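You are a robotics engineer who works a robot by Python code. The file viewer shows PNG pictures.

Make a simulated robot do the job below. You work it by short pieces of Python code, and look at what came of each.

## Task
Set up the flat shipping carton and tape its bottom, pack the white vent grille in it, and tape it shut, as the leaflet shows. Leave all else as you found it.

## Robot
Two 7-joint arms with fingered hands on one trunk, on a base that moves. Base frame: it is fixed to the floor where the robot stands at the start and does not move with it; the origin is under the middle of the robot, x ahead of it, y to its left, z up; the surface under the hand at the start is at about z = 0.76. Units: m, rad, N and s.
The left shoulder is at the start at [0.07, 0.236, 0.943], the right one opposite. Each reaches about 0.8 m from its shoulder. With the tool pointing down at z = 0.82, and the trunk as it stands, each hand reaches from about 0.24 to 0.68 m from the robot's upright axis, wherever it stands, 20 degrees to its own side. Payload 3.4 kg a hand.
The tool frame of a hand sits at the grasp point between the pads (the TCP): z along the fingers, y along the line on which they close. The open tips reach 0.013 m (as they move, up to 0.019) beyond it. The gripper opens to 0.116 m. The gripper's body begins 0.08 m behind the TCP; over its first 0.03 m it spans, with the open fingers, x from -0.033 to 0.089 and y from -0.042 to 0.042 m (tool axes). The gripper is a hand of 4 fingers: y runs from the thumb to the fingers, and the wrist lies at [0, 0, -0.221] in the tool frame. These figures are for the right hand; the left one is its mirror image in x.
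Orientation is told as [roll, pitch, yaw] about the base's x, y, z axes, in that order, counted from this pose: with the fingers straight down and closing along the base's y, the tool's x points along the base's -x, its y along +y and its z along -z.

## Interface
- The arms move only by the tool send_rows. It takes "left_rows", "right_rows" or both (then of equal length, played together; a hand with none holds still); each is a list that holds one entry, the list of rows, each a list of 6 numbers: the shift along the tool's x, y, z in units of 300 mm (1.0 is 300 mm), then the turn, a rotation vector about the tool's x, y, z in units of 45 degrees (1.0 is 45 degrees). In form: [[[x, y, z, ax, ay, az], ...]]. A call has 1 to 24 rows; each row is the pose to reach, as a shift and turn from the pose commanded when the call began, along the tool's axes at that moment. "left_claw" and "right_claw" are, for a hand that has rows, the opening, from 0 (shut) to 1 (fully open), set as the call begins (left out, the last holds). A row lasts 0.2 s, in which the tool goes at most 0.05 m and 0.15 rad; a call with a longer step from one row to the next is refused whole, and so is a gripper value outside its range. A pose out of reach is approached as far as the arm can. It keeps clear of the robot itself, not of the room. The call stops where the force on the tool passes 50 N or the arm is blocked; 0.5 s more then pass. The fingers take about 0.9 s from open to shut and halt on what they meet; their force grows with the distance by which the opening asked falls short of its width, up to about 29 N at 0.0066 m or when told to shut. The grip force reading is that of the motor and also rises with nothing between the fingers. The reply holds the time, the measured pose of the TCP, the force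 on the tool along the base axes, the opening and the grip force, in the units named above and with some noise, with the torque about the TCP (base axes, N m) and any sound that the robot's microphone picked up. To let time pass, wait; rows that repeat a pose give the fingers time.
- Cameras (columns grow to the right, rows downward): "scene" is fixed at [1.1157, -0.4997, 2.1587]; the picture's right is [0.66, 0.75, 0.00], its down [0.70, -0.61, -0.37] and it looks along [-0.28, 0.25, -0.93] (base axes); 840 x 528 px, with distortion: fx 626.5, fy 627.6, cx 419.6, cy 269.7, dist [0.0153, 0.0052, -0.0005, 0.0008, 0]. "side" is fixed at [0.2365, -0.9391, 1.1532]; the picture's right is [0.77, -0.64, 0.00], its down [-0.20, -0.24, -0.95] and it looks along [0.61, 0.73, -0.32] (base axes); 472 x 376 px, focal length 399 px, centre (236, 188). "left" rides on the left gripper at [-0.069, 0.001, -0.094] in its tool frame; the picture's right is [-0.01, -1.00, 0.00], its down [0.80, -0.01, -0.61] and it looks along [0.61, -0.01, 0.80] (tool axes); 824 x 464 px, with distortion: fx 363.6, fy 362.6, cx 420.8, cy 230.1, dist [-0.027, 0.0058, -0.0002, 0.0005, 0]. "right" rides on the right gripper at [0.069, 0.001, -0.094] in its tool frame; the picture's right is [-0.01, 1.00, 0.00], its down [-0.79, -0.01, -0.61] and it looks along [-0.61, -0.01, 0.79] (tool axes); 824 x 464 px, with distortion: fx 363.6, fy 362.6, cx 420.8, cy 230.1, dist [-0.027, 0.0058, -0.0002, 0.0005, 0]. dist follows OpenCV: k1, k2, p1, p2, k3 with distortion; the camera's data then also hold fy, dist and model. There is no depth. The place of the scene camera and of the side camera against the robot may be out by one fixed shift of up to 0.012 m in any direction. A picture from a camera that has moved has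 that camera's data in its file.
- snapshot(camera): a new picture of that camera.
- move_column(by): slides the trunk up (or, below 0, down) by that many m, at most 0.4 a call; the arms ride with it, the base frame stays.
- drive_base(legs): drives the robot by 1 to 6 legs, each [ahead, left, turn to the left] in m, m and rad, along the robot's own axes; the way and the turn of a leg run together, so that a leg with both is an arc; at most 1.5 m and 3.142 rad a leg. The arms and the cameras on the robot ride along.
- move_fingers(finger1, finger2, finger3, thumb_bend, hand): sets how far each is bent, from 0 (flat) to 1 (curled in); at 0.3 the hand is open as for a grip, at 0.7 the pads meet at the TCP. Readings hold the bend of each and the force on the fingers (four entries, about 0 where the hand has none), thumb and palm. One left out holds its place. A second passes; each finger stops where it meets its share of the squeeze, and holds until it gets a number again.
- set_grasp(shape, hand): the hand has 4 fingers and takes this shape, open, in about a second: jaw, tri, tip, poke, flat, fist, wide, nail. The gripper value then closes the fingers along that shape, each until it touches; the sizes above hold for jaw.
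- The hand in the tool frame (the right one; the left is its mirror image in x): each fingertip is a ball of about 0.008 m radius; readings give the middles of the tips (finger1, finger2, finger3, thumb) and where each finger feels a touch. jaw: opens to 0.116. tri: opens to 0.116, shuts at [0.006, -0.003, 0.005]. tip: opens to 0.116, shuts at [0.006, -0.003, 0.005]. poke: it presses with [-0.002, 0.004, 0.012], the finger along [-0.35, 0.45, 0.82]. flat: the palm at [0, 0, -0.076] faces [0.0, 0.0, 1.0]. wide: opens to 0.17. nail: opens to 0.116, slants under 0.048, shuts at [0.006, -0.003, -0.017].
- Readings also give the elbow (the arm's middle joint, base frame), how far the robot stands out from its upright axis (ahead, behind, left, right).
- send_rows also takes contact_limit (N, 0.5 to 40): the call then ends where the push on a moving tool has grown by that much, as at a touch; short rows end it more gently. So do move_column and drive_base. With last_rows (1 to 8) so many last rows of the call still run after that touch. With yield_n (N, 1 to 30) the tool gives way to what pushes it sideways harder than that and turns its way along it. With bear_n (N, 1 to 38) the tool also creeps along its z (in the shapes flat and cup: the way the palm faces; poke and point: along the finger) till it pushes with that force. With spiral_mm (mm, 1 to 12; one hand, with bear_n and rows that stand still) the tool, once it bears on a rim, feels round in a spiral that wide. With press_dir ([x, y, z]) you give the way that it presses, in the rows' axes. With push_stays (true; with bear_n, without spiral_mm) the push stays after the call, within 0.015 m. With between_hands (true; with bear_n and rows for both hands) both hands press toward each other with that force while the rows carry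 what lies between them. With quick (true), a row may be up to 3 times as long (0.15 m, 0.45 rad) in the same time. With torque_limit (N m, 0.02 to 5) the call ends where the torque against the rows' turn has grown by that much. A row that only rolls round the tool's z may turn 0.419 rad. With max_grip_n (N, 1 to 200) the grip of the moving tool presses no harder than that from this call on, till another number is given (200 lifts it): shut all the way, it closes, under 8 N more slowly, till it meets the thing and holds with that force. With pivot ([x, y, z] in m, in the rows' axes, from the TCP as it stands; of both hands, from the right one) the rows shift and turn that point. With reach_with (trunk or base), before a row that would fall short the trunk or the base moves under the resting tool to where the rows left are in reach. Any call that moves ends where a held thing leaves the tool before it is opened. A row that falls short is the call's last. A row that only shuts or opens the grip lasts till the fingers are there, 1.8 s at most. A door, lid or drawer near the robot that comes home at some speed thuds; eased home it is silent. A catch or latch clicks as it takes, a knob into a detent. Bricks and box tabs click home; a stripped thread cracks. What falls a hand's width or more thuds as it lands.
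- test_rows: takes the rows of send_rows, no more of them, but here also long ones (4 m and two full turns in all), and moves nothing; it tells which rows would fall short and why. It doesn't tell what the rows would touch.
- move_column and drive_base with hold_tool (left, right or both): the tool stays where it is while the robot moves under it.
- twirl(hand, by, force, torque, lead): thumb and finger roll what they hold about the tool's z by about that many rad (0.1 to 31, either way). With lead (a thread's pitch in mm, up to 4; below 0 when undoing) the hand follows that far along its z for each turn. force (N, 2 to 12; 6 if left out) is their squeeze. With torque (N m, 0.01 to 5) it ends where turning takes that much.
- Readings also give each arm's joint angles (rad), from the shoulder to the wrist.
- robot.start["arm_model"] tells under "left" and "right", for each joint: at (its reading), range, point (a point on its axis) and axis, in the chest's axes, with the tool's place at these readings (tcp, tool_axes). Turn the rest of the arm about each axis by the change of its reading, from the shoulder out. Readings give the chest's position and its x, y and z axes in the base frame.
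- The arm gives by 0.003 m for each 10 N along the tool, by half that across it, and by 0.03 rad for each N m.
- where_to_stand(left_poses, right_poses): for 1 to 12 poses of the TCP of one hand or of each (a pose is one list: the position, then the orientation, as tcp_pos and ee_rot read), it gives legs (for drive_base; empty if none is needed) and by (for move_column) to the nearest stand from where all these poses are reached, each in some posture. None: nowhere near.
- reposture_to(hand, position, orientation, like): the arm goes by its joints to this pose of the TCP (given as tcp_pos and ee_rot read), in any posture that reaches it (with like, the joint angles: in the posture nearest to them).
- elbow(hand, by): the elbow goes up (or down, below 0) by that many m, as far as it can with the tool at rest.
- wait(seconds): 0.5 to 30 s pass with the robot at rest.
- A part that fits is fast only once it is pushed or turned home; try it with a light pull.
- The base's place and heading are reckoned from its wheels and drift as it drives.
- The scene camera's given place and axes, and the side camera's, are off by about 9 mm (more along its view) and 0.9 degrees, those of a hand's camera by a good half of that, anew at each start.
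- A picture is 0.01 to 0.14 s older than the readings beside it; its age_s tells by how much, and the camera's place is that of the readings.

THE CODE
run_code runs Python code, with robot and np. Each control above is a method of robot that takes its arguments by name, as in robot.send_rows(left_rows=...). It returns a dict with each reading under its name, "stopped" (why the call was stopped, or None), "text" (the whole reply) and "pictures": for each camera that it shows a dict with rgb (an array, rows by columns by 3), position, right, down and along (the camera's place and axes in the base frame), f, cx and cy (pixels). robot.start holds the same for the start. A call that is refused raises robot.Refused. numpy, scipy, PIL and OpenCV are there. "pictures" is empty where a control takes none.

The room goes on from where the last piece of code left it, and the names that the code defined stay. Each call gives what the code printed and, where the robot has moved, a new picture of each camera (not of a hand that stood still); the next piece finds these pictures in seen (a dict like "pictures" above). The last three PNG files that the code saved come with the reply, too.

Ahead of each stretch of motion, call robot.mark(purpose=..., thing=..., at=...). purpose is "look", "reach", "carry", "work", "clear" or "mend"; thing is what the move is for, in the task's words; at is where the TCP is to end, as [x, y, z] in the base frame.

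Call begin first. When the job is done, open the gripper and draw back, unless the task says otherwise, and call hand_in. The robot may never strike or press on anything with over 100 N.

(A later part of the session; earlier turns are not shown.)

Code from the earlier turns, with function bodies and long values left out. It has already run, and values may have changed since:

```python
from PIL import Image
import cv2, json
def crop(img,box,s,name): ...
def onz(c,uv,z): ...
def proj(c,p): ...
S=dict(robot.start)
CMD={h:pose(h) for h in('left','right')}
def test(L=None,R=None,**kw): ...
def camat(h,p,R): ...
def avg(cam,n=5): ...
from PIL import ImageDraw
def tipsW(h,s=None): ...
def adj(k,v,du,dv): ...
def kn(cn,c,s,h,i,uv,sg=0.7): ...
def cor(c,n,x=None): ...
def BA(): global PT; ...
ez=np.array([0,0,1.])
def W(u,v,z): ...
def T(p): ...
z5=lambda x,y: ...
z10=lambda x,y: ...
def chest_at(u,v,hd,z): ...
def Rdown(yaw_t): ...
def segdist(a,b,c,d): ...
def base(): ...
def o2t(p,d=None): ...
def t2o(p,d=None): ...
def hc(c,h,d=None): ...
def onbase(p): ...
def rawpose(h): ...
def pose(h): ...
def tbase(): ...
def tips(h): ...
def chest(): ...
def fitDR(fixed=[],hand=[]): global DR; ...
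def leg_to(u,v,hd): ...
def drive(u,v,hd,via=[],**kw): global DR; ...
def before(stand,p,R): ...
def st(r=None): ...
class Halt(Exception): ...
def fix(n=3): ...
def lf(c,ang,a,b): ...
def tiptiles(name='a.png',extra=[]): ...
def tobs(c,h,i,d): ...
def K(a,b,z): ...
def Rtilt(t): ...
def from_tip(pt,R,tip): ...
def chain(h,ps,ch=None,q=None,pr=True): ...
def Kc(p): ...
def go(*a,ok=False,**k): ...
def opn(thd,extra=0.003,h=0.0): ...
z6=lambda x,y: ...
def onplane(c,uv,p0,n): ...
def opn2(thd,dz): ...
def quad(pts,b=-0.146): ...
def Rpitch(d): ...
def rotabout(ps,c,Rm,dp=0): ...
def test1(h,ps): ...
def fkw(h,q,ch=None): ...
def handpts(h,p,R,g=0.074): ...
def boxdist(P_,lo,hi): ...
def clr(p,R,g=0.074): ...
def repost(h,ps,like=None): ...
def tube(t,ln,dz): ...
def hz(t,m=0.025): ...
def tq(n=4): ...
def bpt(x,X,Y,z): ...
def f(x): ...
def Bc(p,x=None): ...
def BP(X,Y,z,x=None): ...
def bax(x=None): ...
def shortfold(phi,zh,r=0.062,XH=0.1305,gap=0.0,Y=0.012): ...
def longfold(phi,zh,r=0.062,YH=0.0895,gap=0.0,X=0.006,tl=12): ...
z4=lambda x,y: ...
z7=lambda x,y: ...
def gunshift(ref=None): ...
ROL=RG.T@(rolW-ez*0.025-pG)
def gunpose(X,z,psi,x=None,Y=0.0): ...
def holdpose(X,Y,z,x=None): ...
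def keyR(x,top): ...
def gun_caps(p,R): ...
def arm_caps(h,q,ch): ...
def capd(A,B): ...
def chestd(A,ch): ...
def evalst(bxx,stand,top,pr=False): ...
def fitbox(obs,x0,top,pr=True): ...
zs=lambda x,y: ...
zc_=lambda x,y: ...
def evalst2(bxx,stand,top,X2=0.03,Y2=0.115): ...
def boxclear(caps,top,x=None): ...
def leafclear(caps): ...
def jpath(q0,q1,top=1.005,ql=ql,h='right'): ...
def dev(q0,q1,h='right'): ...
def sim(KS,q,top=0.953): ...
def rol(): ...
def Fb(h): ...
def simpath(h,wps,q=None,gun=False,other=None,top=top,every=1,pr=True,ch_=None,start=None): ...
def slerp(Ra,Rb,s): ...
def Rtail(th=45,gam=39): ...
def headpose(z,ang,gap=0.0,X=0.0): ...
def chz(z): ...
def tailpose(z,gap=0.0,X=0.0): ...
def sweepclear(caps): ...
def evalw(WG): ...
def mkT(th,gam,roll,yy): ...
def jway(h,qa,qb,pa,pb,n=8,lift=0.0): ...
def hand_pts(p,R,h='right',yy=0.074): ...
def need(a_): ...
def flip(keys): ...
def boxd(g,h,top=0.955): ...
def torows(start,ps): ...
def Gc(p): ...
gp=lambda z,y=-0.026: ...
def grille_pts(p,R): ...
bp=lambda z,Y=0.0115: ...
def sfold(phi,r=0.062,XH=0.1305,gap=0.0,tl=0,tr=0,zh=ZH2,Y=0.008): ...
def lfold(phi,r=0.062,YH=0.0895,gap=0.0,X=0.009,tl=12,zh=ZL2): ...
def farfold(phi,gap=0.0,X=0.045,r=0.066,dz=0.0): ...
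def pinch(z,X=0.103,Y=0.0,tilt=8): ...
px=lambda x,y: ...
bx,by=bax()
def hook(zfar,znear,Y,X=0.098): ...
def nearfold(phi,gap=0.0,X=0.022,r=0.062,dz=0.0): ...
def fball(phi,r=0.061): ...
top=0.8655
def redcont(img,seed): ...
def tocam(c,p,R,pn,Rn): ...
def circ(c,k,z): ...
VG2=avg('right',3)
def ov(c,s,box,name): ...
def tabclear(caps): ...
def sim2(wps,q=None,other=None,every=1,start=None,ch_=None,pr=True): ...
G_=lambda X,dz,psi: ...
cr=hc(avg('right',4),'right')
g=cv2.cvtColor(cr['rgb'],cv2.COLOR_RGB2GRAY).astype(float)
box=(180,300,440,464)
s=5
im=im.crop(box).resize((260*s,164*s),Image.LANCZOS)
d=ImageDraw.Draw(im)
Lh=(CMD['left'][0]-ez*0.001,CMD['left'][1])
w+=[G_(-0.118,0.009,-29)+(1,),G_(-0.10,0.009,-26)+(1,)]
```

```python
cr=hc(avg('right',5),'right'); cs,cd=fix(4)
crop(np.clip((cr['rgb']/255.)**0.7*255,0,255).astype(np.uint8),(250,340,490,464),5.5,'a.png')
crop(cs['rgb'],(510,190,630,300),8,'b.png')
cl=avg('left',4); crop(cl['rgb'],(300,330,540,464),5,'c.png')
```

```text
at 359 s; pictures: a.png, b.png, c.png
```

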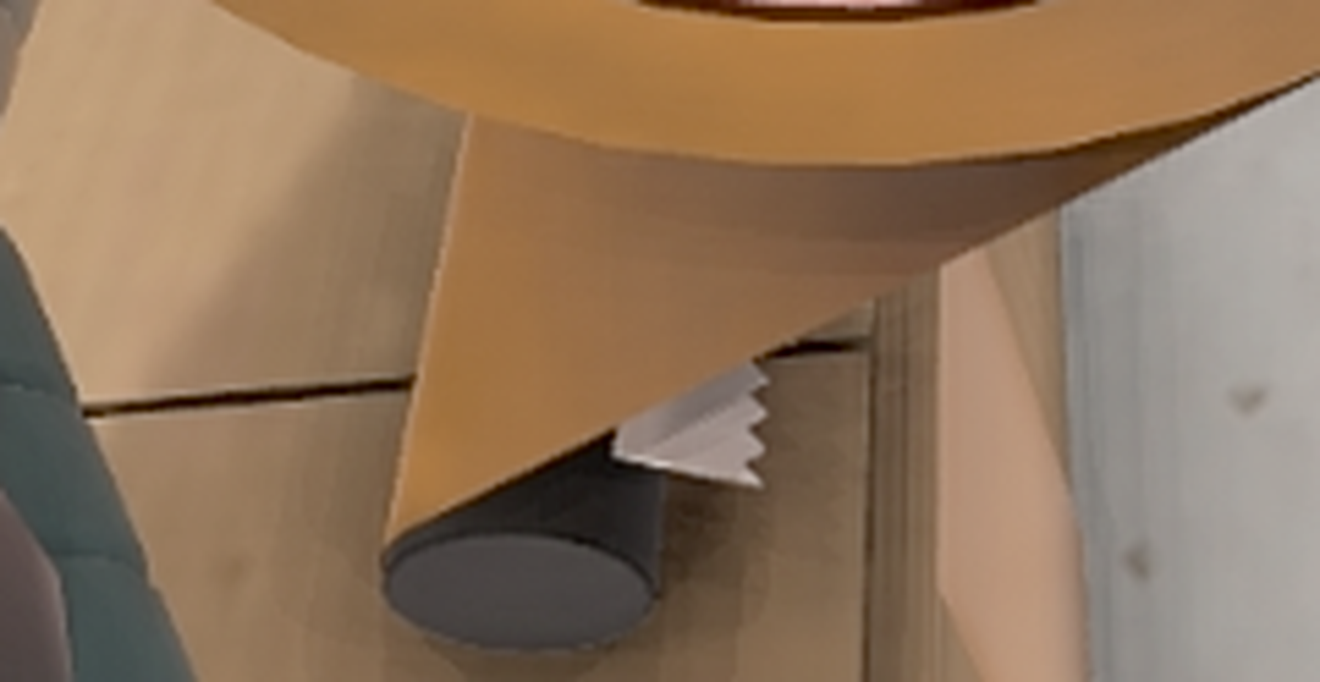

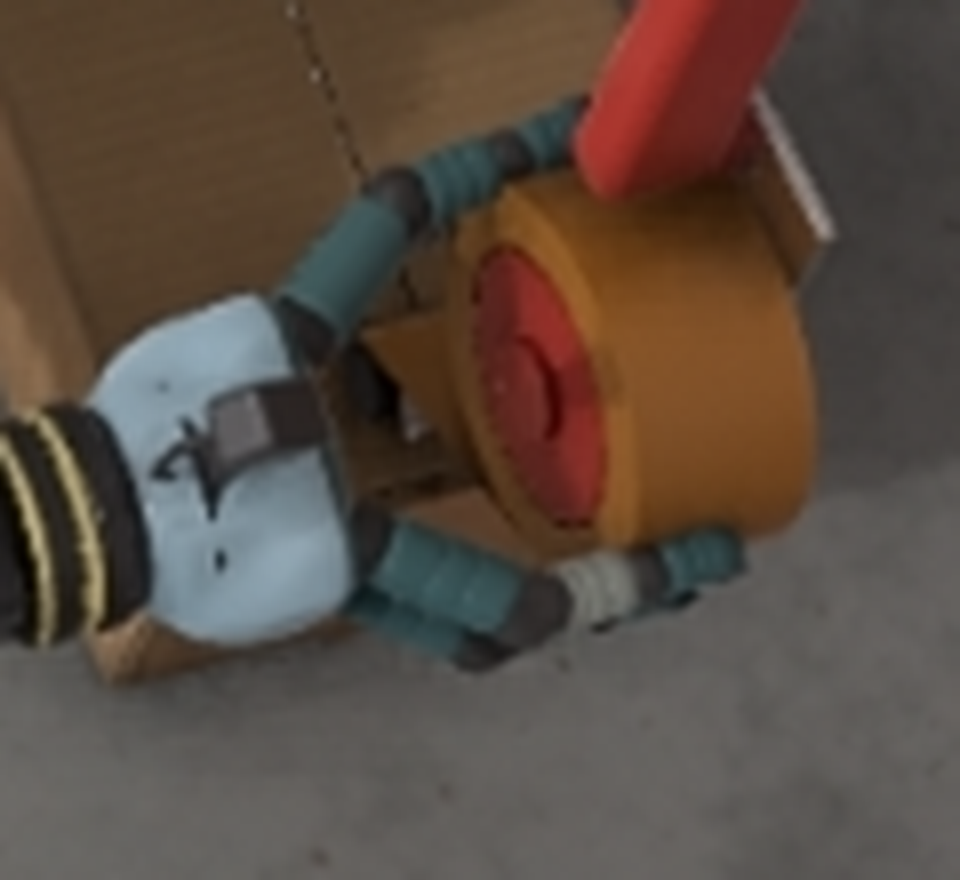

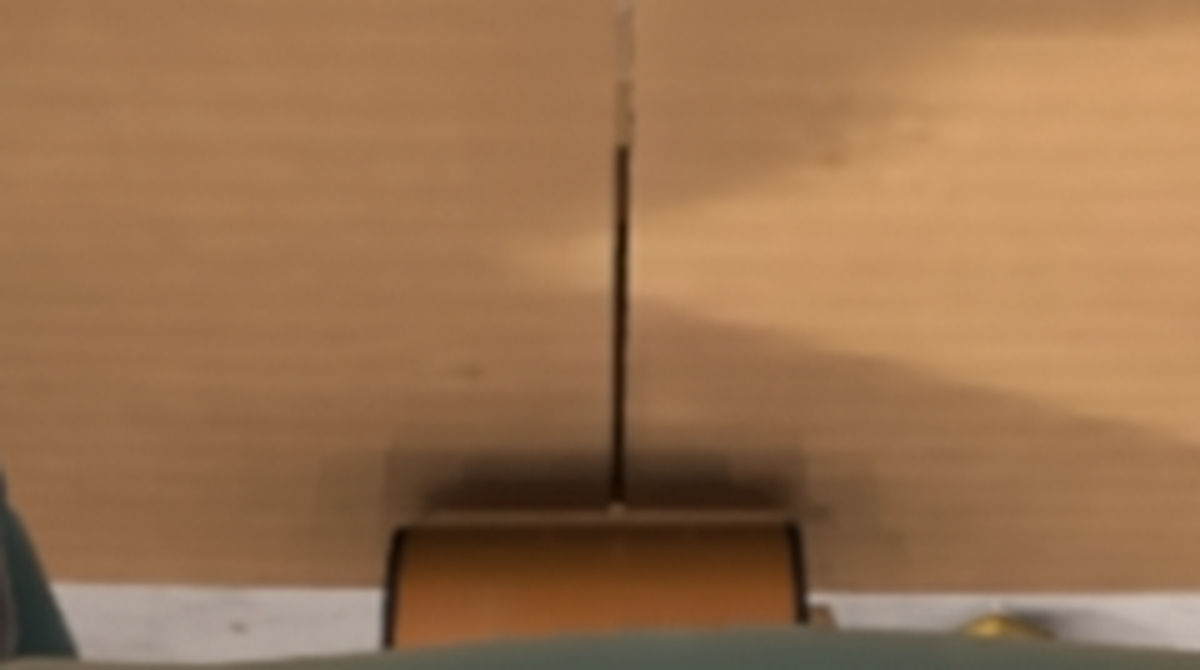

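```python
robot.mark(purpose="mend",thing="tape on the top of the carton",at=[float(x) for x in t2o(G_(-0.10,0.006,-26)[0])])
r=go(R=[G_(-0.1005,0.0058,-26)+(2,)],show=True)
print(rol(),Fb('right'),Fb('left'),Bc(pose('left')[0]))
cr=hc(avg('right',5),'right')
crop(np.clip((cr['rgb']/255.)**0.7*255,0,255).astype(np.uint8),(250,340,490,464),5.5,'a.png')
cl=avg('left',4); crop(cl['rgb'],(300,330,540,464),5,'c.png')
```

```text
t 360.6 stopped: None chest z 1.2581
  left T [ 0.2435 -0.2663  0.8773] z [-0.  0. -1.] y [-0.62 -0.79  0.  ] F [ 2.5 -2.3  7.6] Tq [-0.01 -0.04  0.01] gap 0.0627 gf 0.1 ff [0.0, 3.6, 0.0, 0.0, 4.3, 0.0] q [ 0.98  0.73 -1.43  1.96  1.07 -1.49 -1.01]
  right T [ 0.4302 -0.4213  0.9847] z [0.62 0.79 0.  ] y [ 0.77 -0.61 -0.19] F [-0.8  0.4 -1.9] Tq [0.02 0.02 0.01] gap 0.104 gf 28.9 ff [36.8, 36.2, 37.7, 0.0, 35.2, 0.1] q [ 0.31  0.46 -0.62  1.51  2.24 -0.4   0.05]
  >> left_touch: [-, [0.019, 0.043, 0.0136], -, [-0.0181, -0.0429, 0.0133]]
  >> right_touch: [[0.0163, 0.0487, -0.0148], [-0.0178, 0.0478, -0.0146], [-0.0172, -0.051, -0.0182], [0.0181, -0.0517, -0.0178]]
  >> right joints allow a turn about the tool's z of: [3.316, -3.142]
  >> stops so far: 1, the hardest at 54 N
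[ -0.1006  -0.       0.0076 -25.8707] [ 0.9 -0.2 -1.9] [-3.4 -0.2  7.6] [ 0.0888 -0.0006  0.8773]
at 361 s; pictures: scene, right, side, a.png, c.png
```

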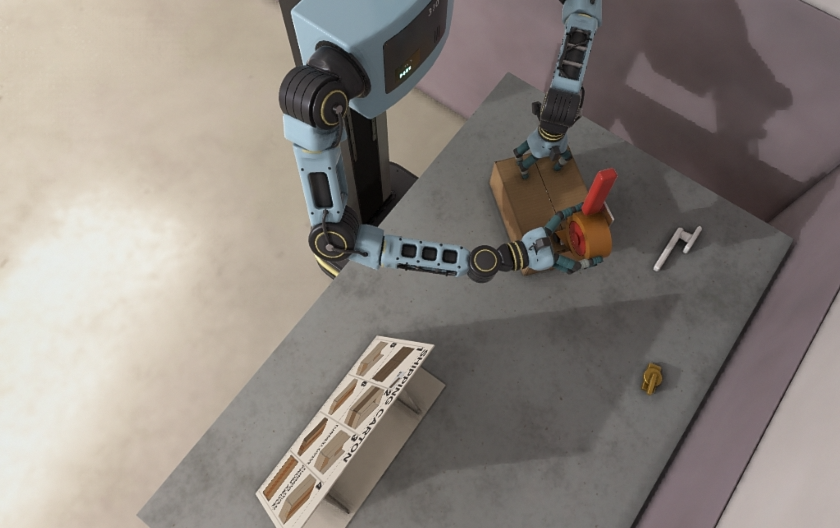

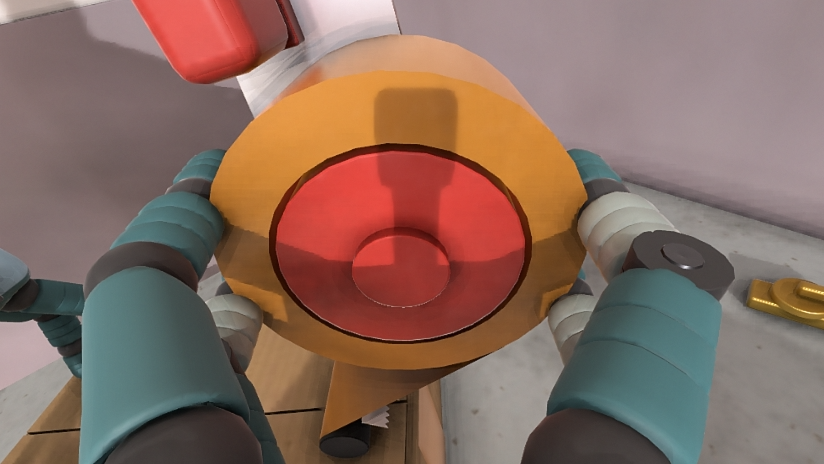

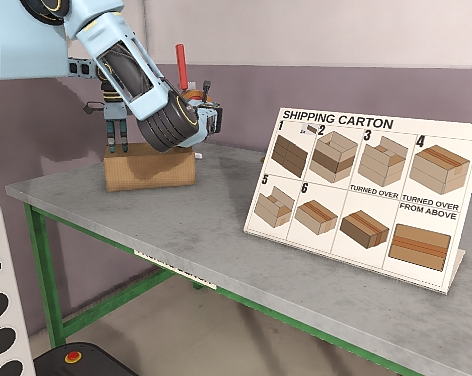

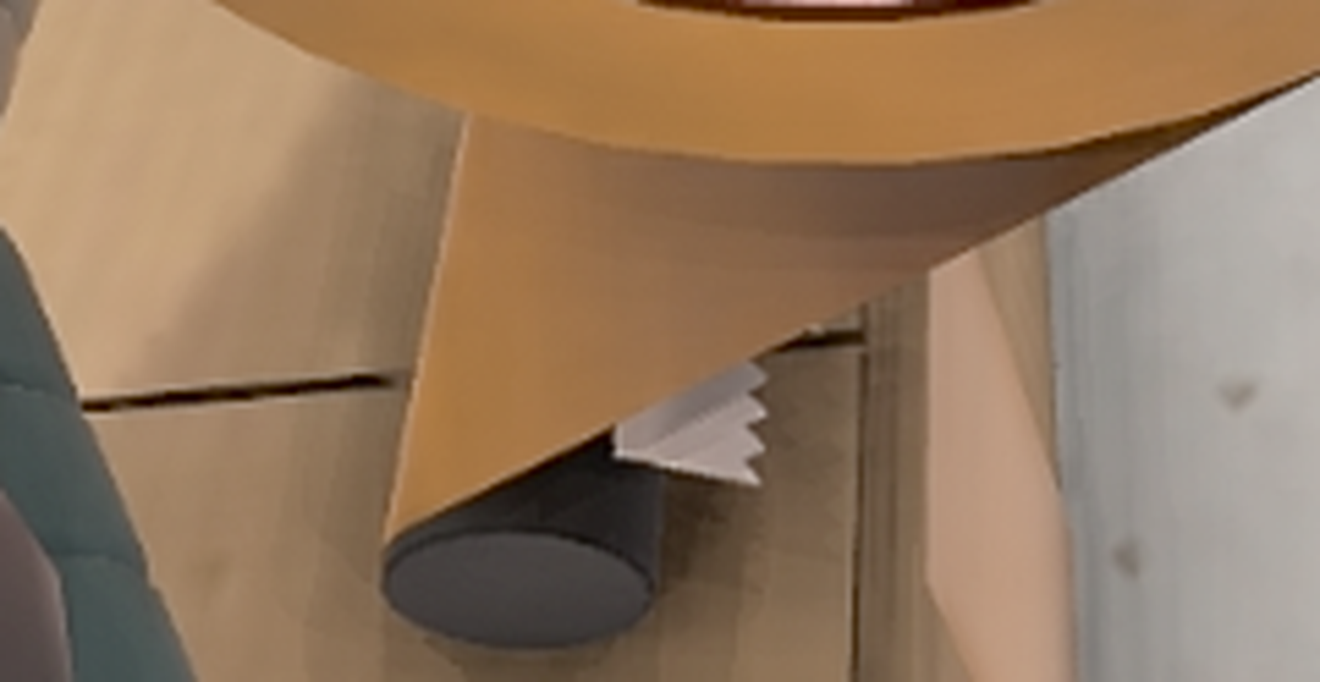

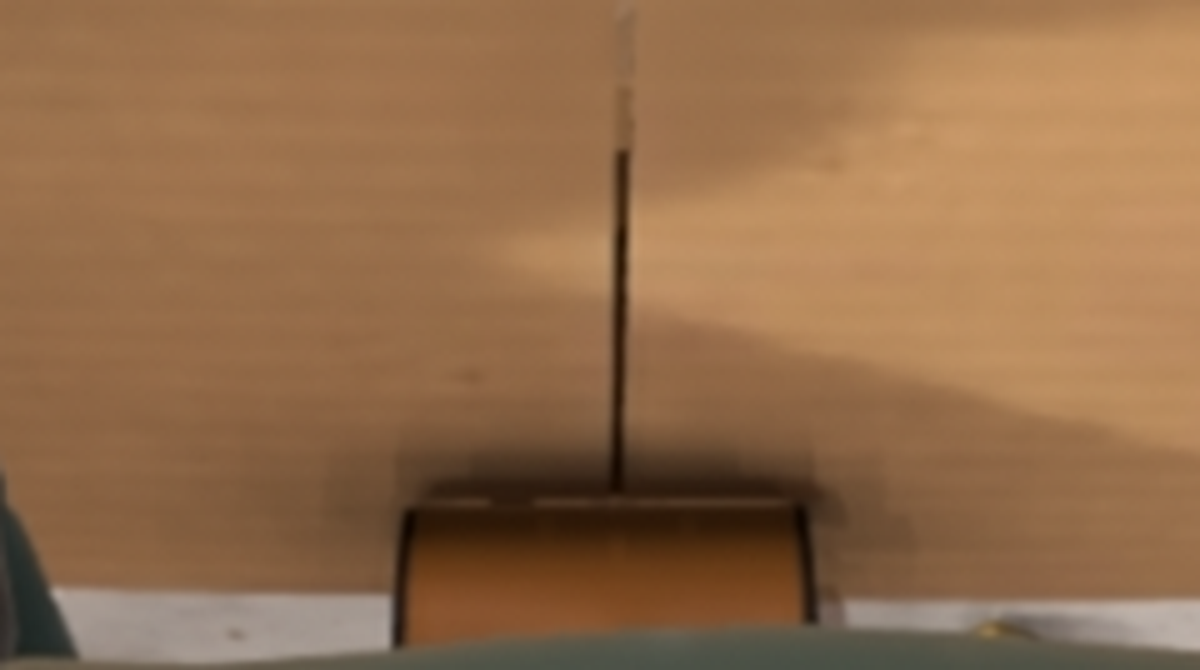

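```python
r=go(R=[G_(-0.1005,0.0028,-26)+(2,)],show=True)
print(rol(),Fb('right'),Fb('left'),Bc(pose('left')[0]))
cr=hc(avg('right',5),'right')
crop(np.clip((cr['rgb']/255.)**0.7*255,0,255).astype(np.uint8),(250,340,490,464),5.5,'a.png')
cl=avg('left',4); crop(cl['rgb'],(300,330,540,464),5,'c.png')
```

```text
t 361.4 stopped: None chest z 1.2582
  left T [ 0.2423 -0.2667  0.8772] z [-0.  0. -1.] y [-0.62 -0.79  0.  ] F [ 0.8 -1.9  8.3] Tq [ 0.04 -0.06 -0.02] gap 0.0627 gf 0.0 ff [0.0, 3.0, 0.1, 0.0, 4.1, 0.0] q [ 0.98  0.73 -1.43  1.96  1.07 -1.49 -1.02]
  right T [ 0.4297 -0.4229  0.9827] z [0.62 0.79 0.  ] y [ 0.77 -0.6  -0.19] F [ 1.3 -0.8  0.5] Tq [ 0.11  0.14 -0.01] gap 0.104 gf 28.3 ff [36.4, 35.9, 36.0, 0.1, 35.2, 0.1] q [ 0.3   0.46 -0.61  1.51  2.24 -0.41  0.05]
  >> left_touch: [-, [0.0201, 0.0427, 0.013], -, [-0.0177, -0.0429, 0.0126]]
  >> right_touch: [[0.0166, 0.0482, -0.0146], [-0.0187, 0.0479, -0.0155], [-0.0177, -0.0502, -0.0181], [0.0178, -0.052, -0.019]]
  >> right joints allow a turn about the tool's z of: [3.316, -3.142]
  >> heard: rip
  >> stops so far: 1, the hardest at 54 N
[ -0.1006  -0.0016   0.0058 -26.1568] [-1.6  0.2  0.5] [-1.8 -1.1  8.3] [ 0.0895 -0.0017  0.8772]
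at 361 s; pictures: scene, side, a.png, c.png
```

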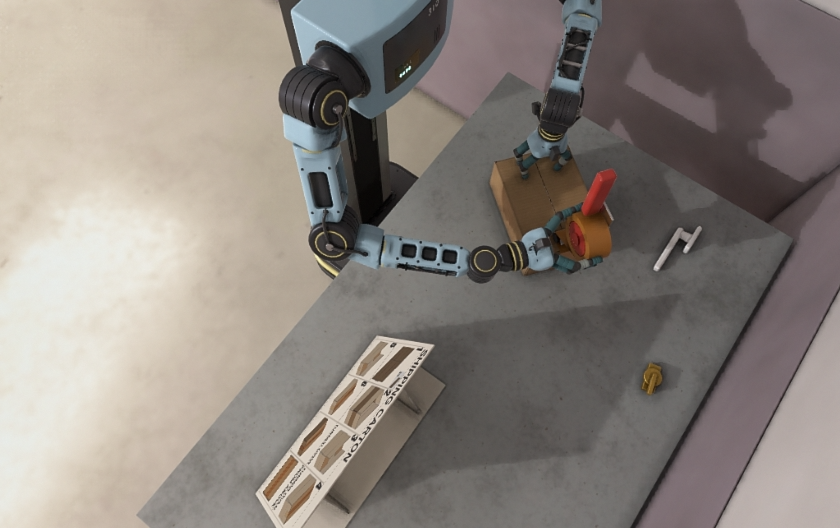

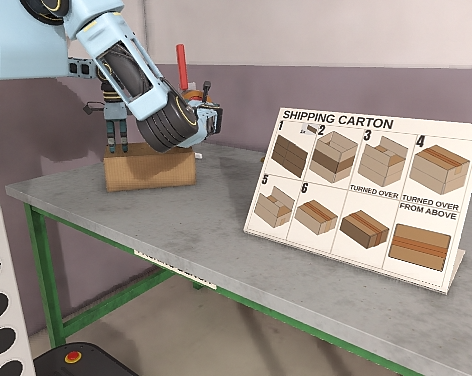

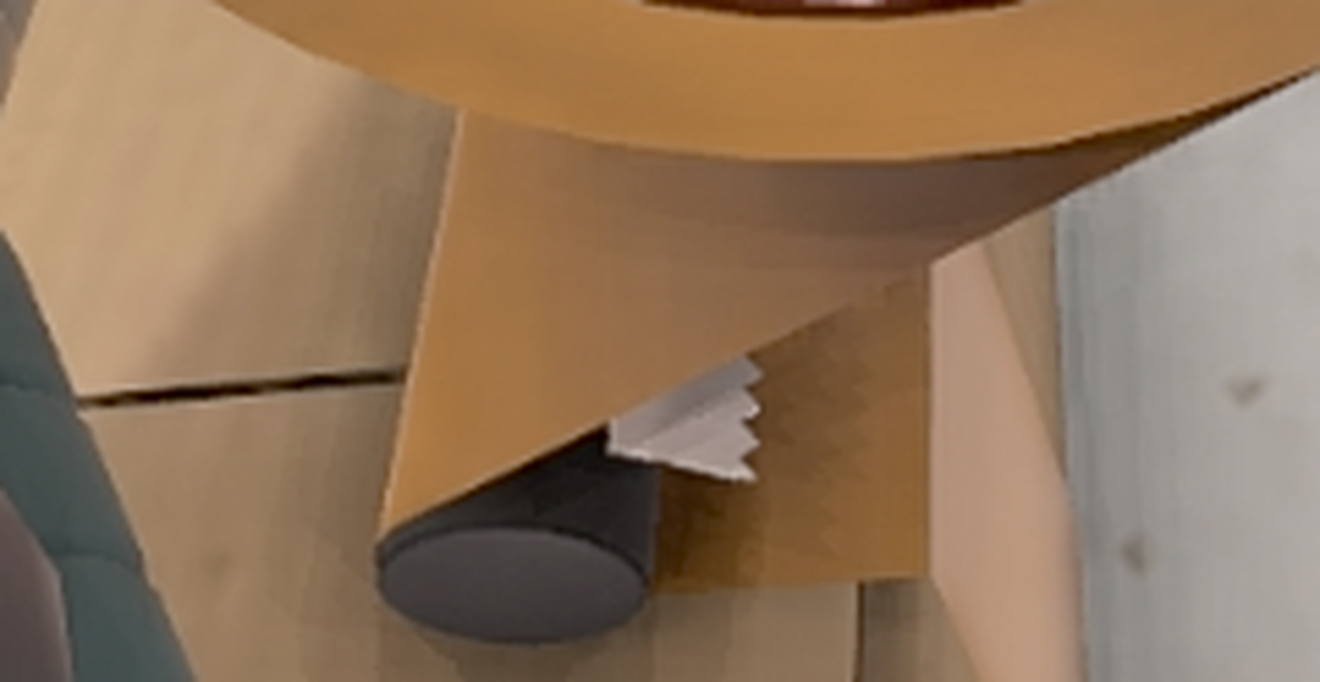

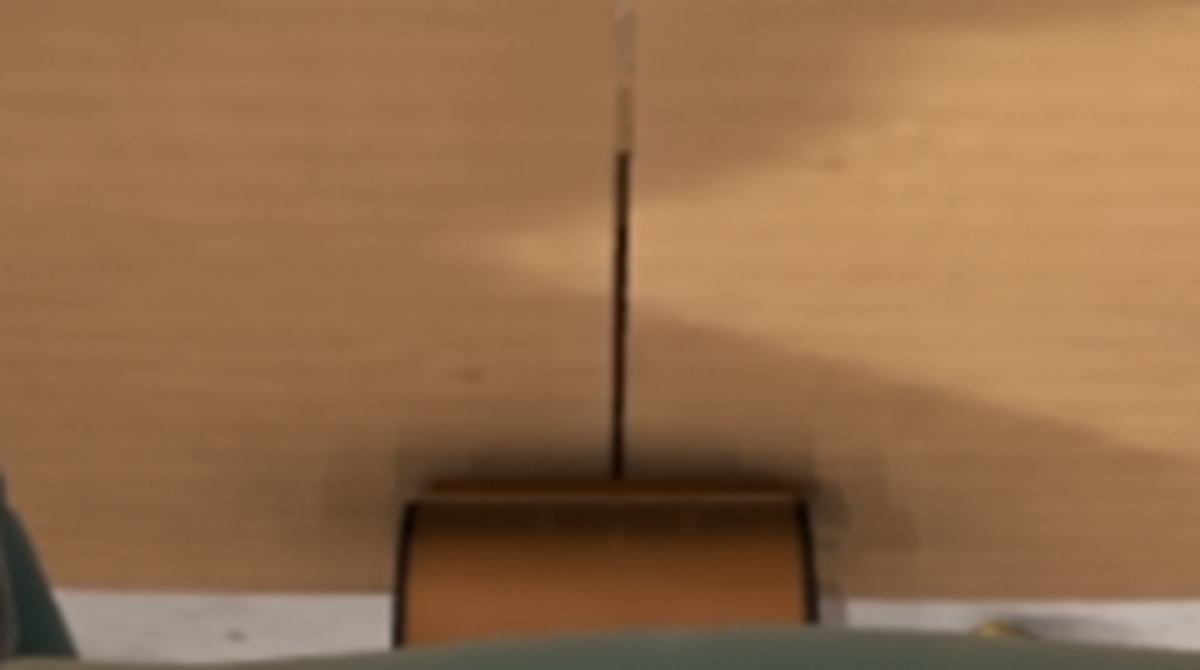

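```python
robot.mark(purpose="work",thing="tape on the top of the carton",at=[float(x) for x in t2o(G_(0.14,-0.05,60)[0])])
DZ=0.0005
r=go(R=[G_(-0.095,DZ,-25)+(1,),G_(-0.05,DZ,-15)+(3,)])
print(rol(),Fb('right'),Fb('left'),Bc(pose('left')[0]))
gunshift(VG2)
cr=hc(avg('right',5),'right')
crop(np.clip((cr['rgb']/255.)**0.7*255,0,255).astype(np.uint8),(250,340,550,464),4.4,'a.png')
cl=avg('left',4); crop(cl['rgb'],(250,260,600,464),3.6,'c.png')
```

```text
t 362.9 stopped: None chest z 1.2589
  left T [ 0.2421 -0.2663  0.8771] z [-0.  0. -1.] y [-0.62 -0.79  0.  ] F [ 1.6 -2.2  6.4] Tq [ 0.05 -0.02 -0.04] gap 0.0623 gf 0.1 ff [0.5, 2.4, 0.3, 0.0, 3.6, 0.1] q [ 0.98  0.73 -1.43  1.95  1.07 -1.49 -1.02]
  right T [ 0.3727 -0.3772  0.9915] z [0.62 0.79 0.01] y [ 0.79 -0.62 -0.01] F [ 1.3 -1.5  8.6] Tq [0.12 0.19 0.01] gap 0.104 gf 29.1 ff [36.7, 35.9, 35.4, 0.1, 35.2, 0.0] q [ 0.2   0.49 -0.71  1.73  2.12 -0.21 -0.05]
  >> left_touch: [[-0.0167, 0.0432, 0.0129], [0.0203, 0.043, 0.0125], -, [-0.0194, -0.0426, 0.0136]]
  >> right_touch: [[0.0169, 0.0486, -0.0154], [-0.0169, 0.048, -0.015], [-0.016, -0.0523, -0.0181], [0.0182, -0.0522, -0.0192]]
  >> right joints allow a turn about the tool's z of: [3.665, -3.142]
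  >> heard: rip
  >> stops so far: 1, the hardest at 54 N
[ -0.0492  -0.0004   0.0066 -15.4474] [-1.9 -0.4  8.6] [-2.6 -0.7  6.4] [ 0.0899 -0.0015  0.8771]
gun shift px [(-2, -4, 0.1), (-10, 4, 0.35)]
at 363 s; pictures: scene, right, side, a.png, c.png
```

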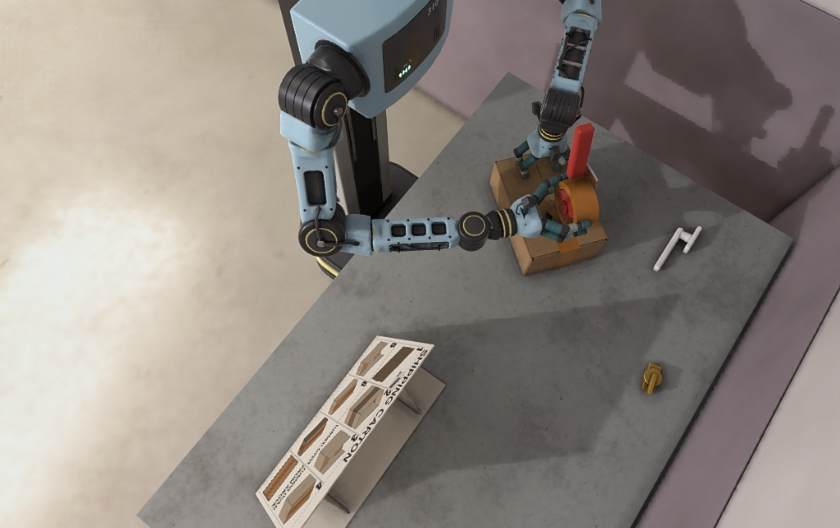

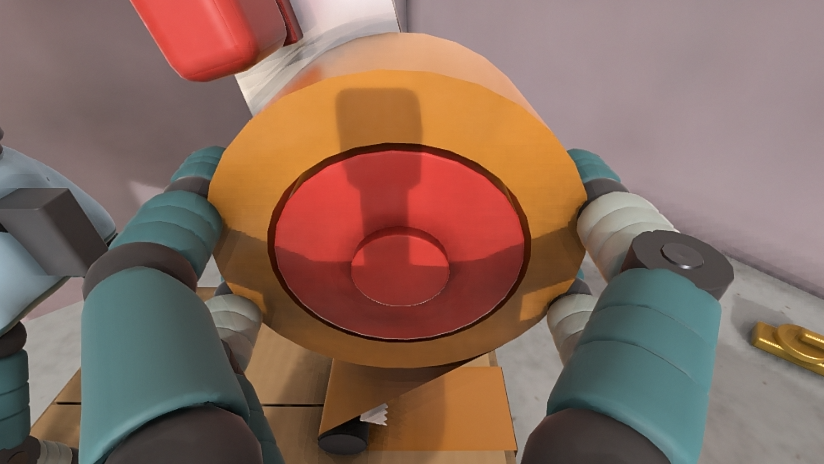

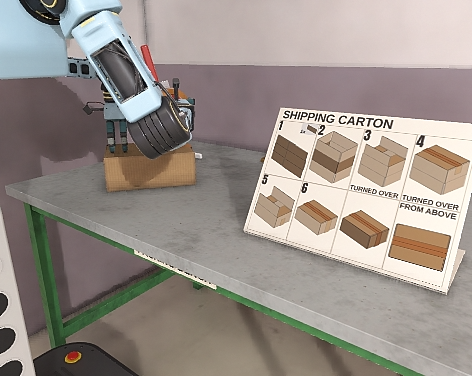

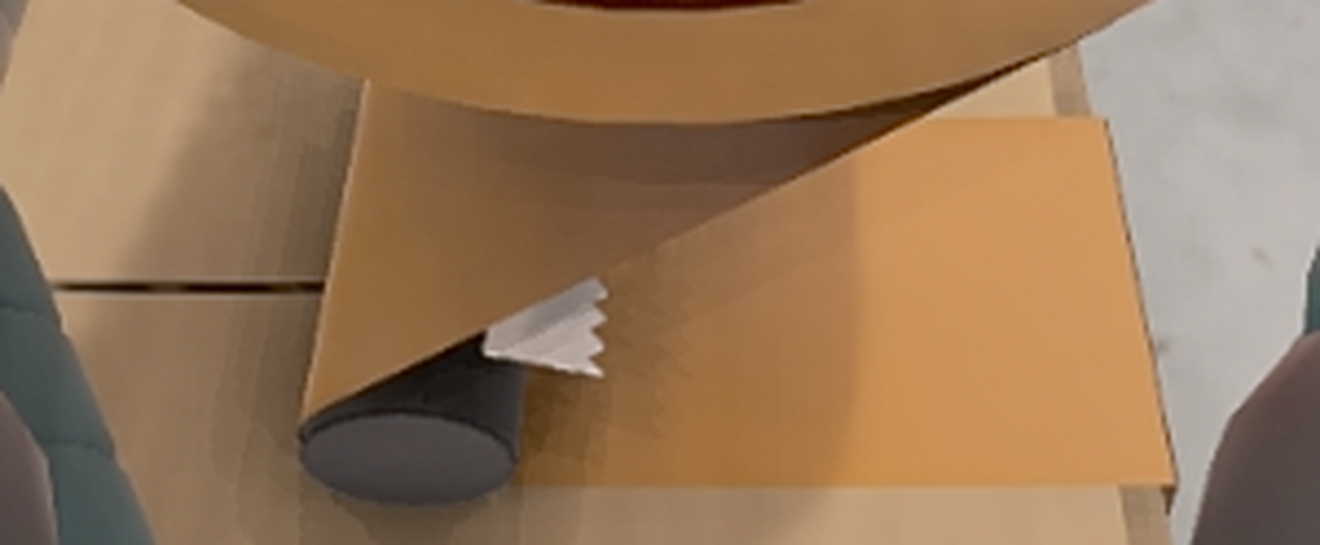

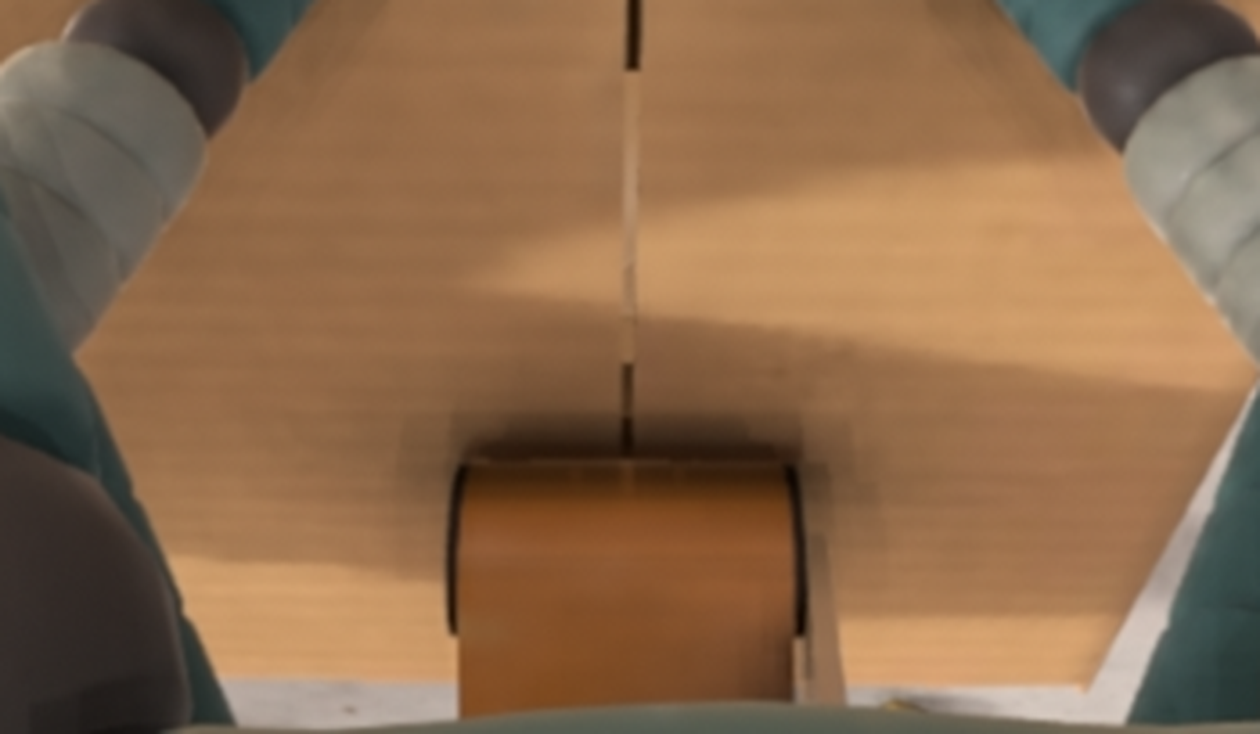

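```python
oR=arm_caps('right',np.array(S['right_joint angles']),chest())[1:]+gun_caps(*pose('right'))
wl=[holdpose(0.09,0.003,top+0.032)+(1,),holdpose(0.085,0.06,top+0.036),holdpose(0.06,0.105,top+0.034),holdpose(0.032,0.114,top+0.02),holdpose(0.03,0.114,top+0.0075)+(2,)]
o=simpath('left',wl,other=oR,top=top)
t=test(L=wl)
if 'every row' in t['text'] and min(k[2][3] for k in o)>0.015:
    robot.mark(purpose="work",thing="carton (steady it for the taping)",at=[float(x) for x in t2o(wl[-1][0])])
    r=go(L=wl,step=0.035)
    print(rol(),Fb('right'),Fb('left'),Bc(pose('left')[0]))
```

```text
0 [ 0.245 -0.263  0.898] [ 1.01  0.74 -1.4   1.97  1.11 -1.52 -1.02] 0.0 leaf/box/chest/other [0.462 0.039 0.178 0.04 ]
1 [ 0.264 -0.242  0.9  ] [ 1.02  0.78 -1.38  1.92  1.14 -1.51 -1.11] 0.0 leaf/box/chest/other [0.482 0.041 0.199 0.042]
2 [ 0.284 -0.221  0.902] [ 1.03  0.81 -1.37  1.86  1.17 -1.49 -1.19] 0.0 leaf/box/chest/other [0.502 0.043 0.221 0.051]
3 [ 0.308 -0.211  0.9  ] [ 1.05  0.79 -1.36  1.76  1.19 -1.48 -1.27] 0.0 leaf/box/chest/other [0.511 0.042 0.246 0.055]
4 [ 0.331 -0.201  0.9  ] [ 1.07  0.76 -1.35  1.66  1.2  -1.47 -1.35] 0.0 leaf/box/chest/other [0.521 0.041 0.272 0.064]
5 [ 0.359 -0.211  0.886] [ 1.08  0.65 -1.36  1.48  1.2  -1.45 -1.41] 0.0 leaf/box/chest/other [0.514 0.027 0.298 0.053]
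6 [ 0.36  -0.212  0.879] [ 1.07  0.64 -1.36  1.47  1.19 -1.43 -1.42] 0.0 leaf/box/chest/other [0.513 0.021 0.3   0.051]
7 [ 0.36  -0.212  0.873] [ 1.07  0.63 -1.37  1.45  1.18 -1.42 -1.42] 0.0 leaf/box/chest/other [0.513 0.014 0.302 0.048]
every row is in reach
left fingertips at the last pose, as now bent (base frame): [[0.791, 0.278, 0.868], [0.826, 0.262, 0.868], [0.858, 0.334, 0.869], [0.824, 0.349, 0.869]]
t 365.1 stopped: None chest z 1.259
  left T [ 0.3592 -0.2118  0.8776] z [-0.01 -0.01 -1.  ] y [-0.62 -0.78  0.01] F [-2.2  2.1  9.1] Tq [-0.36  0.25 -0.17] gap 0.0623 gf 0.1 ff [3.3, 6.1, 0.1, 0.0, 0.0, 0.0] q [ 1.06  0.64 -1.34  1.47  1.19 -1.44 -1.43]
  right T [ 0.3727 -0.3768  0.9919] z [0.62 0.79 0.01] y [ 0.79 -0.62 -0.  ] F [ 1.2 -0.5  8.7] Tq [0.13 0.26 0.03] gap 0.1039 gf 28.9 ff [37.0, 35.5, 36.9, 0.0, 35.0, 0.1] q [ 0.2   0.48 -0.71  1.73  2.12 -0.22 -0.05]
  >> left_touch: [[-0.0179, 0.0439, 0.0129], [0.0189, 0.0432, 0.0132], -, -]
  >> right_touch: [[0.0173, 0.048, -0.015], [-0.0181, 0.0478, -0.0151], [-0.0167, -0.0523, -0.0182], [0.0184, -0.0519, -0.0189]]
  >> left joints allow a turn about the tool's z of: [1.571, -5.236]
  >> stops so far: 1, the hardest at 54 N
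[ -0.0491  -0.       0.007  -15.3576] [-1.3  0.3  8.7] [3.  0.3 9.1] [0.0313 0.1136 0.8776]
at 365 s; pictures: scene, right, left, side
```

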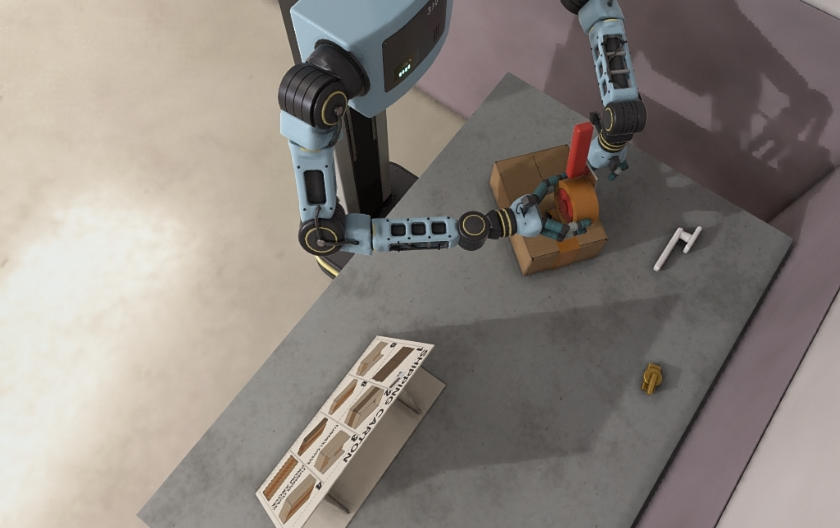

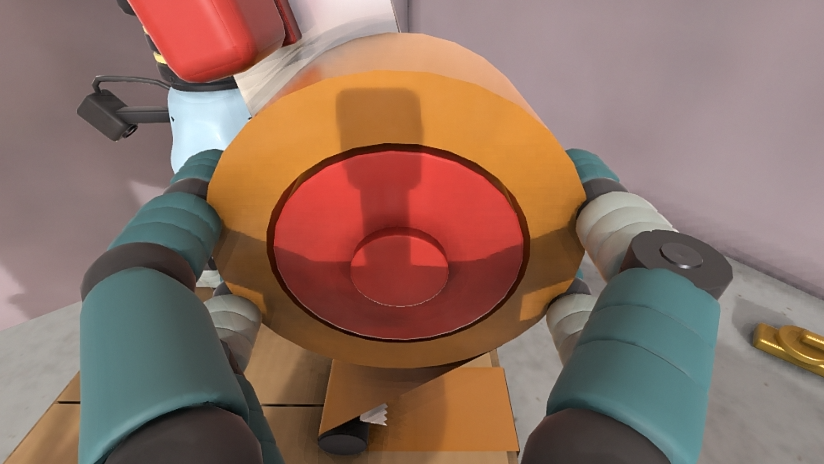

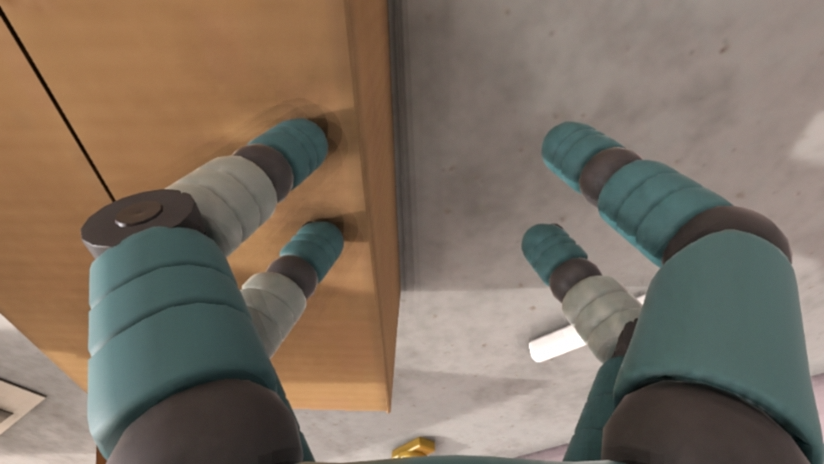

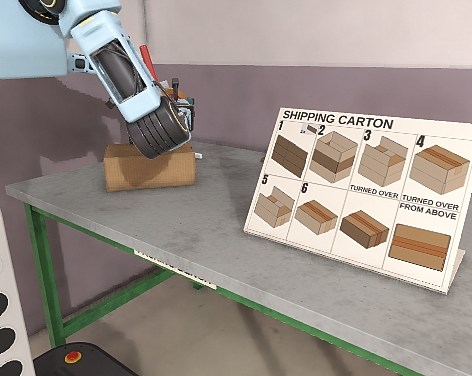

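```python
robot.mark(purpose="work",thing="tape on the top of the carton",at=[float(x) for x in t2o(G_(0.14,-0.05,60)[0])])
DZ=0.002
w=[G_(-0.036,DZ,0),G_(-0.018,DZ,15),G_(0.005,DZ,27),G_(0.05,DZ,38)]
t=test(R=w)
if 'every row' in t['text']:
    r=go(R=w,step=0.022,astep=0.09)
    print(rol(),Fb('right'),Fb('left'),Bc(pose('left')[0]))
    cs,cd=fix(3); ov(cs,6,(475,130,625,290),'a.png')
```

```text
every row is in reach
right fingertips at the last pose, as now bent (base frame): [[0.704, 0.23, 1.018], [0.732, 0.218, 0.995], [0.671, 0.244, 0.906], [0.642, 0.257, 0.928]]
t 368.3 stopped: None chest z 1.259
  left T [ 0.3594 -0.2118  0.8779] z [-0.01 -0.01 -1.  ] y [-0.62 -0.78  0.02] F [-1.8  3.3  9.7] Tq [-0.39  0.23 -0.16] gap 0.0625 gf 0.1 ff [2.6, 7.4, 0.0, 0.1, 0.1, 0.0] q [ 1.06  0.64 -1.34  1.47  1.19 -1.44 -1.43]
  right T [ 0.2092 -0.2501  0.9701] z [0.62 0.79 0.02] y [ 0.44 -0.36  0.82] F [ 1.1 -0.9  7.8] Tq [-0.57 -1.03 -0.05] gap 0.104 gf 29.3 ff [38.8, 38.2, 36.0, 0.0, 34.0, 0.1] q [ 0.18  0.43 -1.28  1.9   1.74  0.37 -0.83]
  >> left_touch: [[-0.0177, 0.0438, 0.0129], [0.0191, 0.043, 0.013], -, -]
  >> right_touch: [[0.017, 0.0477, -0.0146], [-0.018, 0.0486, -0.0147], [-0.0169, -0.0527, -0.0179], [0.0174, -0.0538, -0.0185]]
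  >> right joints allow a turn about the tool's z of: [5.236, -2.793]
  >> heard: rip, rip
  >> stops so far: 1, the hardest at 54 N
[ 0.0452 -0.0001  0.011  40.2808] [-1.4 -0.   7.8] [3.5 1.5 9.7] [0.0311 0.1138 0.8779]
at 368 s; pictures: scene, right, side, a.png
```

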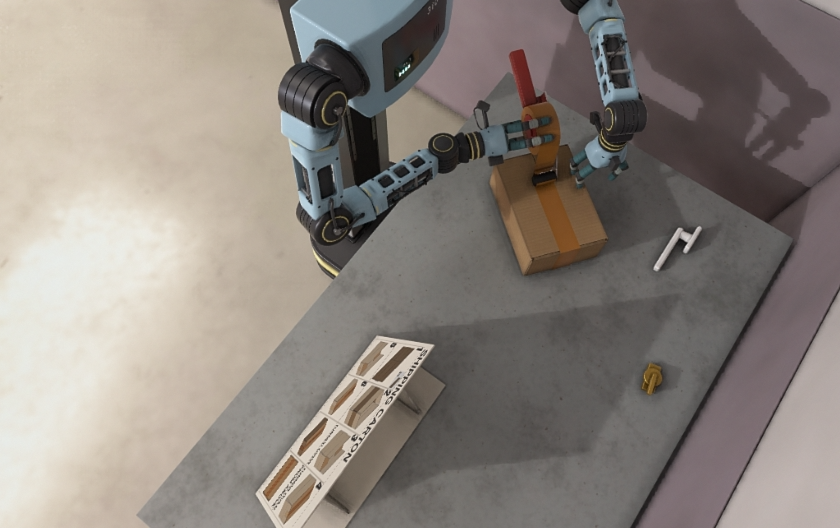

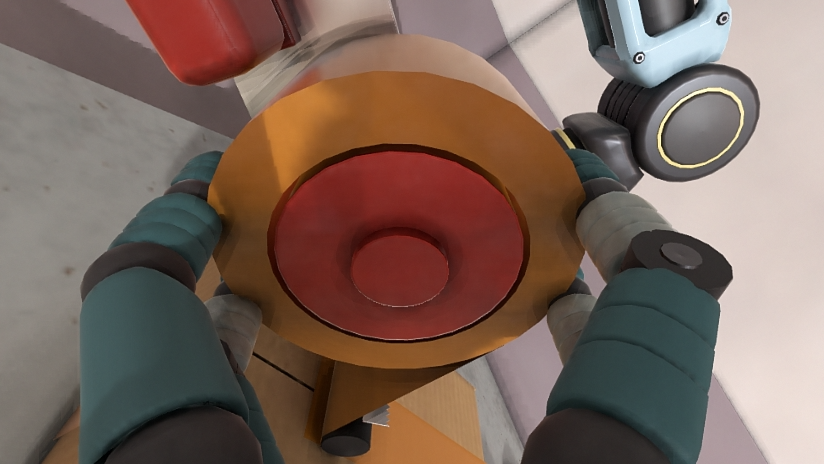

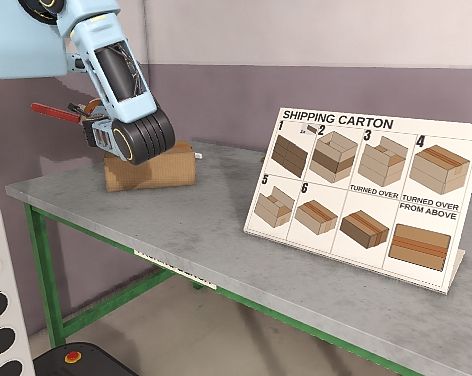

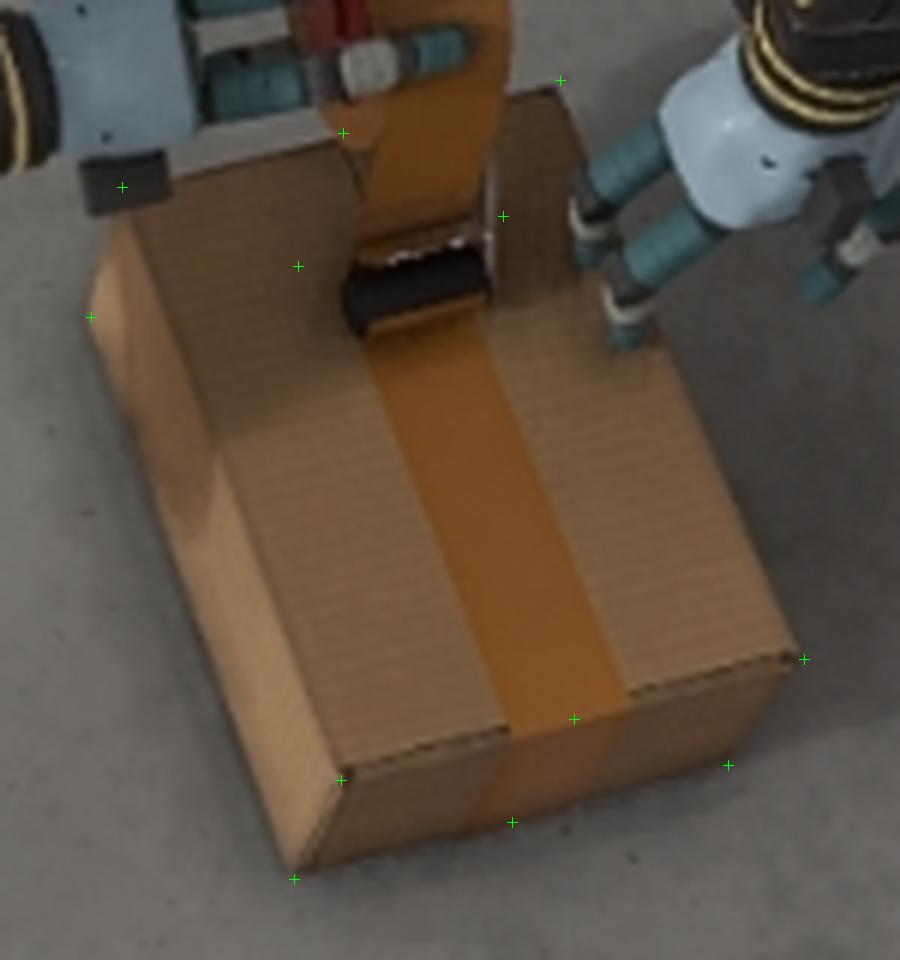

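```python
w=[G_(0.07,0.004,40.5)+(1,),G_(0.118,0.0048,46.5)+(3,)]
t=test(R=w)
if 'every row' in t['text']:
    r=go(R=w)
    print(rol(),Fb('right'),Fb('left'),Bc(pose('left')[0]))
    cs,cd=fix(3); ov(cs,7,(470,90,600,220),'a.png')
    cr=hc(avg('right',4),'right'); 
    im=Image.fromarray(np.clip((cr['rgb']/255.)**0.7*255,0,255).astype(np.uint8)); box=(220,320,500,464); s=4.6
    im=im.crop(box).resize((int(280*s),int(144*s)),Image.LANCZOS); d=ImageDraw.Draw(im)
    for pt in [BP(0.1315,Y,top) for Y in(-0.025,0,0.025,0.05,0.09)]+[pose('right')[0]+pose('right')[1]@ROL+by*k for k in(-0.025,)]:
        u,v=proj(cr,pt); u=(u+.5-box[0])*s; v=(v+.5-box[1])*s; d.line([u-6,v,u+6,v],fill=(0,255,0)); d.line([u,v-6,u,v+6],fill=(0,255,0))
    im.save('b.png')
```

```text
every row is in reach
right fingertips at the last pose, as now bent (base frame): [[0.622, 0.266, 1.01], [0.653, 0.253, 0.993], [0.605, 0.273, 0.894], [0.574, 0.287, 0.91]]
t 369.7 stopped: None chest z 1.259
  left T [ 0.3595 -0.2117  0.8778] z [-0.01 -0.01 -1.  ] y [-0.62 -0.78  0.02] F [-2.6  2.9 10.1] Tq [-0.39  0.2  -0.13] gap 0.0625 gf 0.1 ff [2.3, 7.8, 0.0, 0.0, 0.1, 0.0] q [ 1.06  0.64 -1.34  1.47  1.19 -1.44 -1.43]
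  right T [ 0.1437 -0.1995  0.9583] z [0.61 0.79 0.01] y [ 0.35 -0.28  0.89] F [ 1.2 -0.8  3. ] Tq [-0.36 -0.76 -0.01] gap 0.1039 gf 28.8 ff [38.1, 36.0, 37.2, 0.0, 33.5, 0.1] q [ 0.09  0.28 -1.4   1.82  1.66  0.49 -1.06]
  >> left_touch: [[-0.0182, 0.044, 0.0132], [0.0193, 0.0437, 0.0137], -, -]
  >> right_touch: [[0.0177, 0.0477, -0.0155], [-0.0183, 0.0488, -0.0153], [-0.0172, -0.0523, -0.0184], [0.0178, -0.0533, -0.0192]]
  >> right joints allow a turn about the tool's z of: [4.014, -2.618]
  >> heard: rip
  >> stops so far: 1, the hardest at 54 N
[ 0.1158 -0.0013  0.0112 48.2461] [-1.5  0.1  3. ] [ 3.8  0.7 10.1] [0.0311 0.1139 0.8778]
at 370 s; pictures: scene, right, side, a.png, b.png
```

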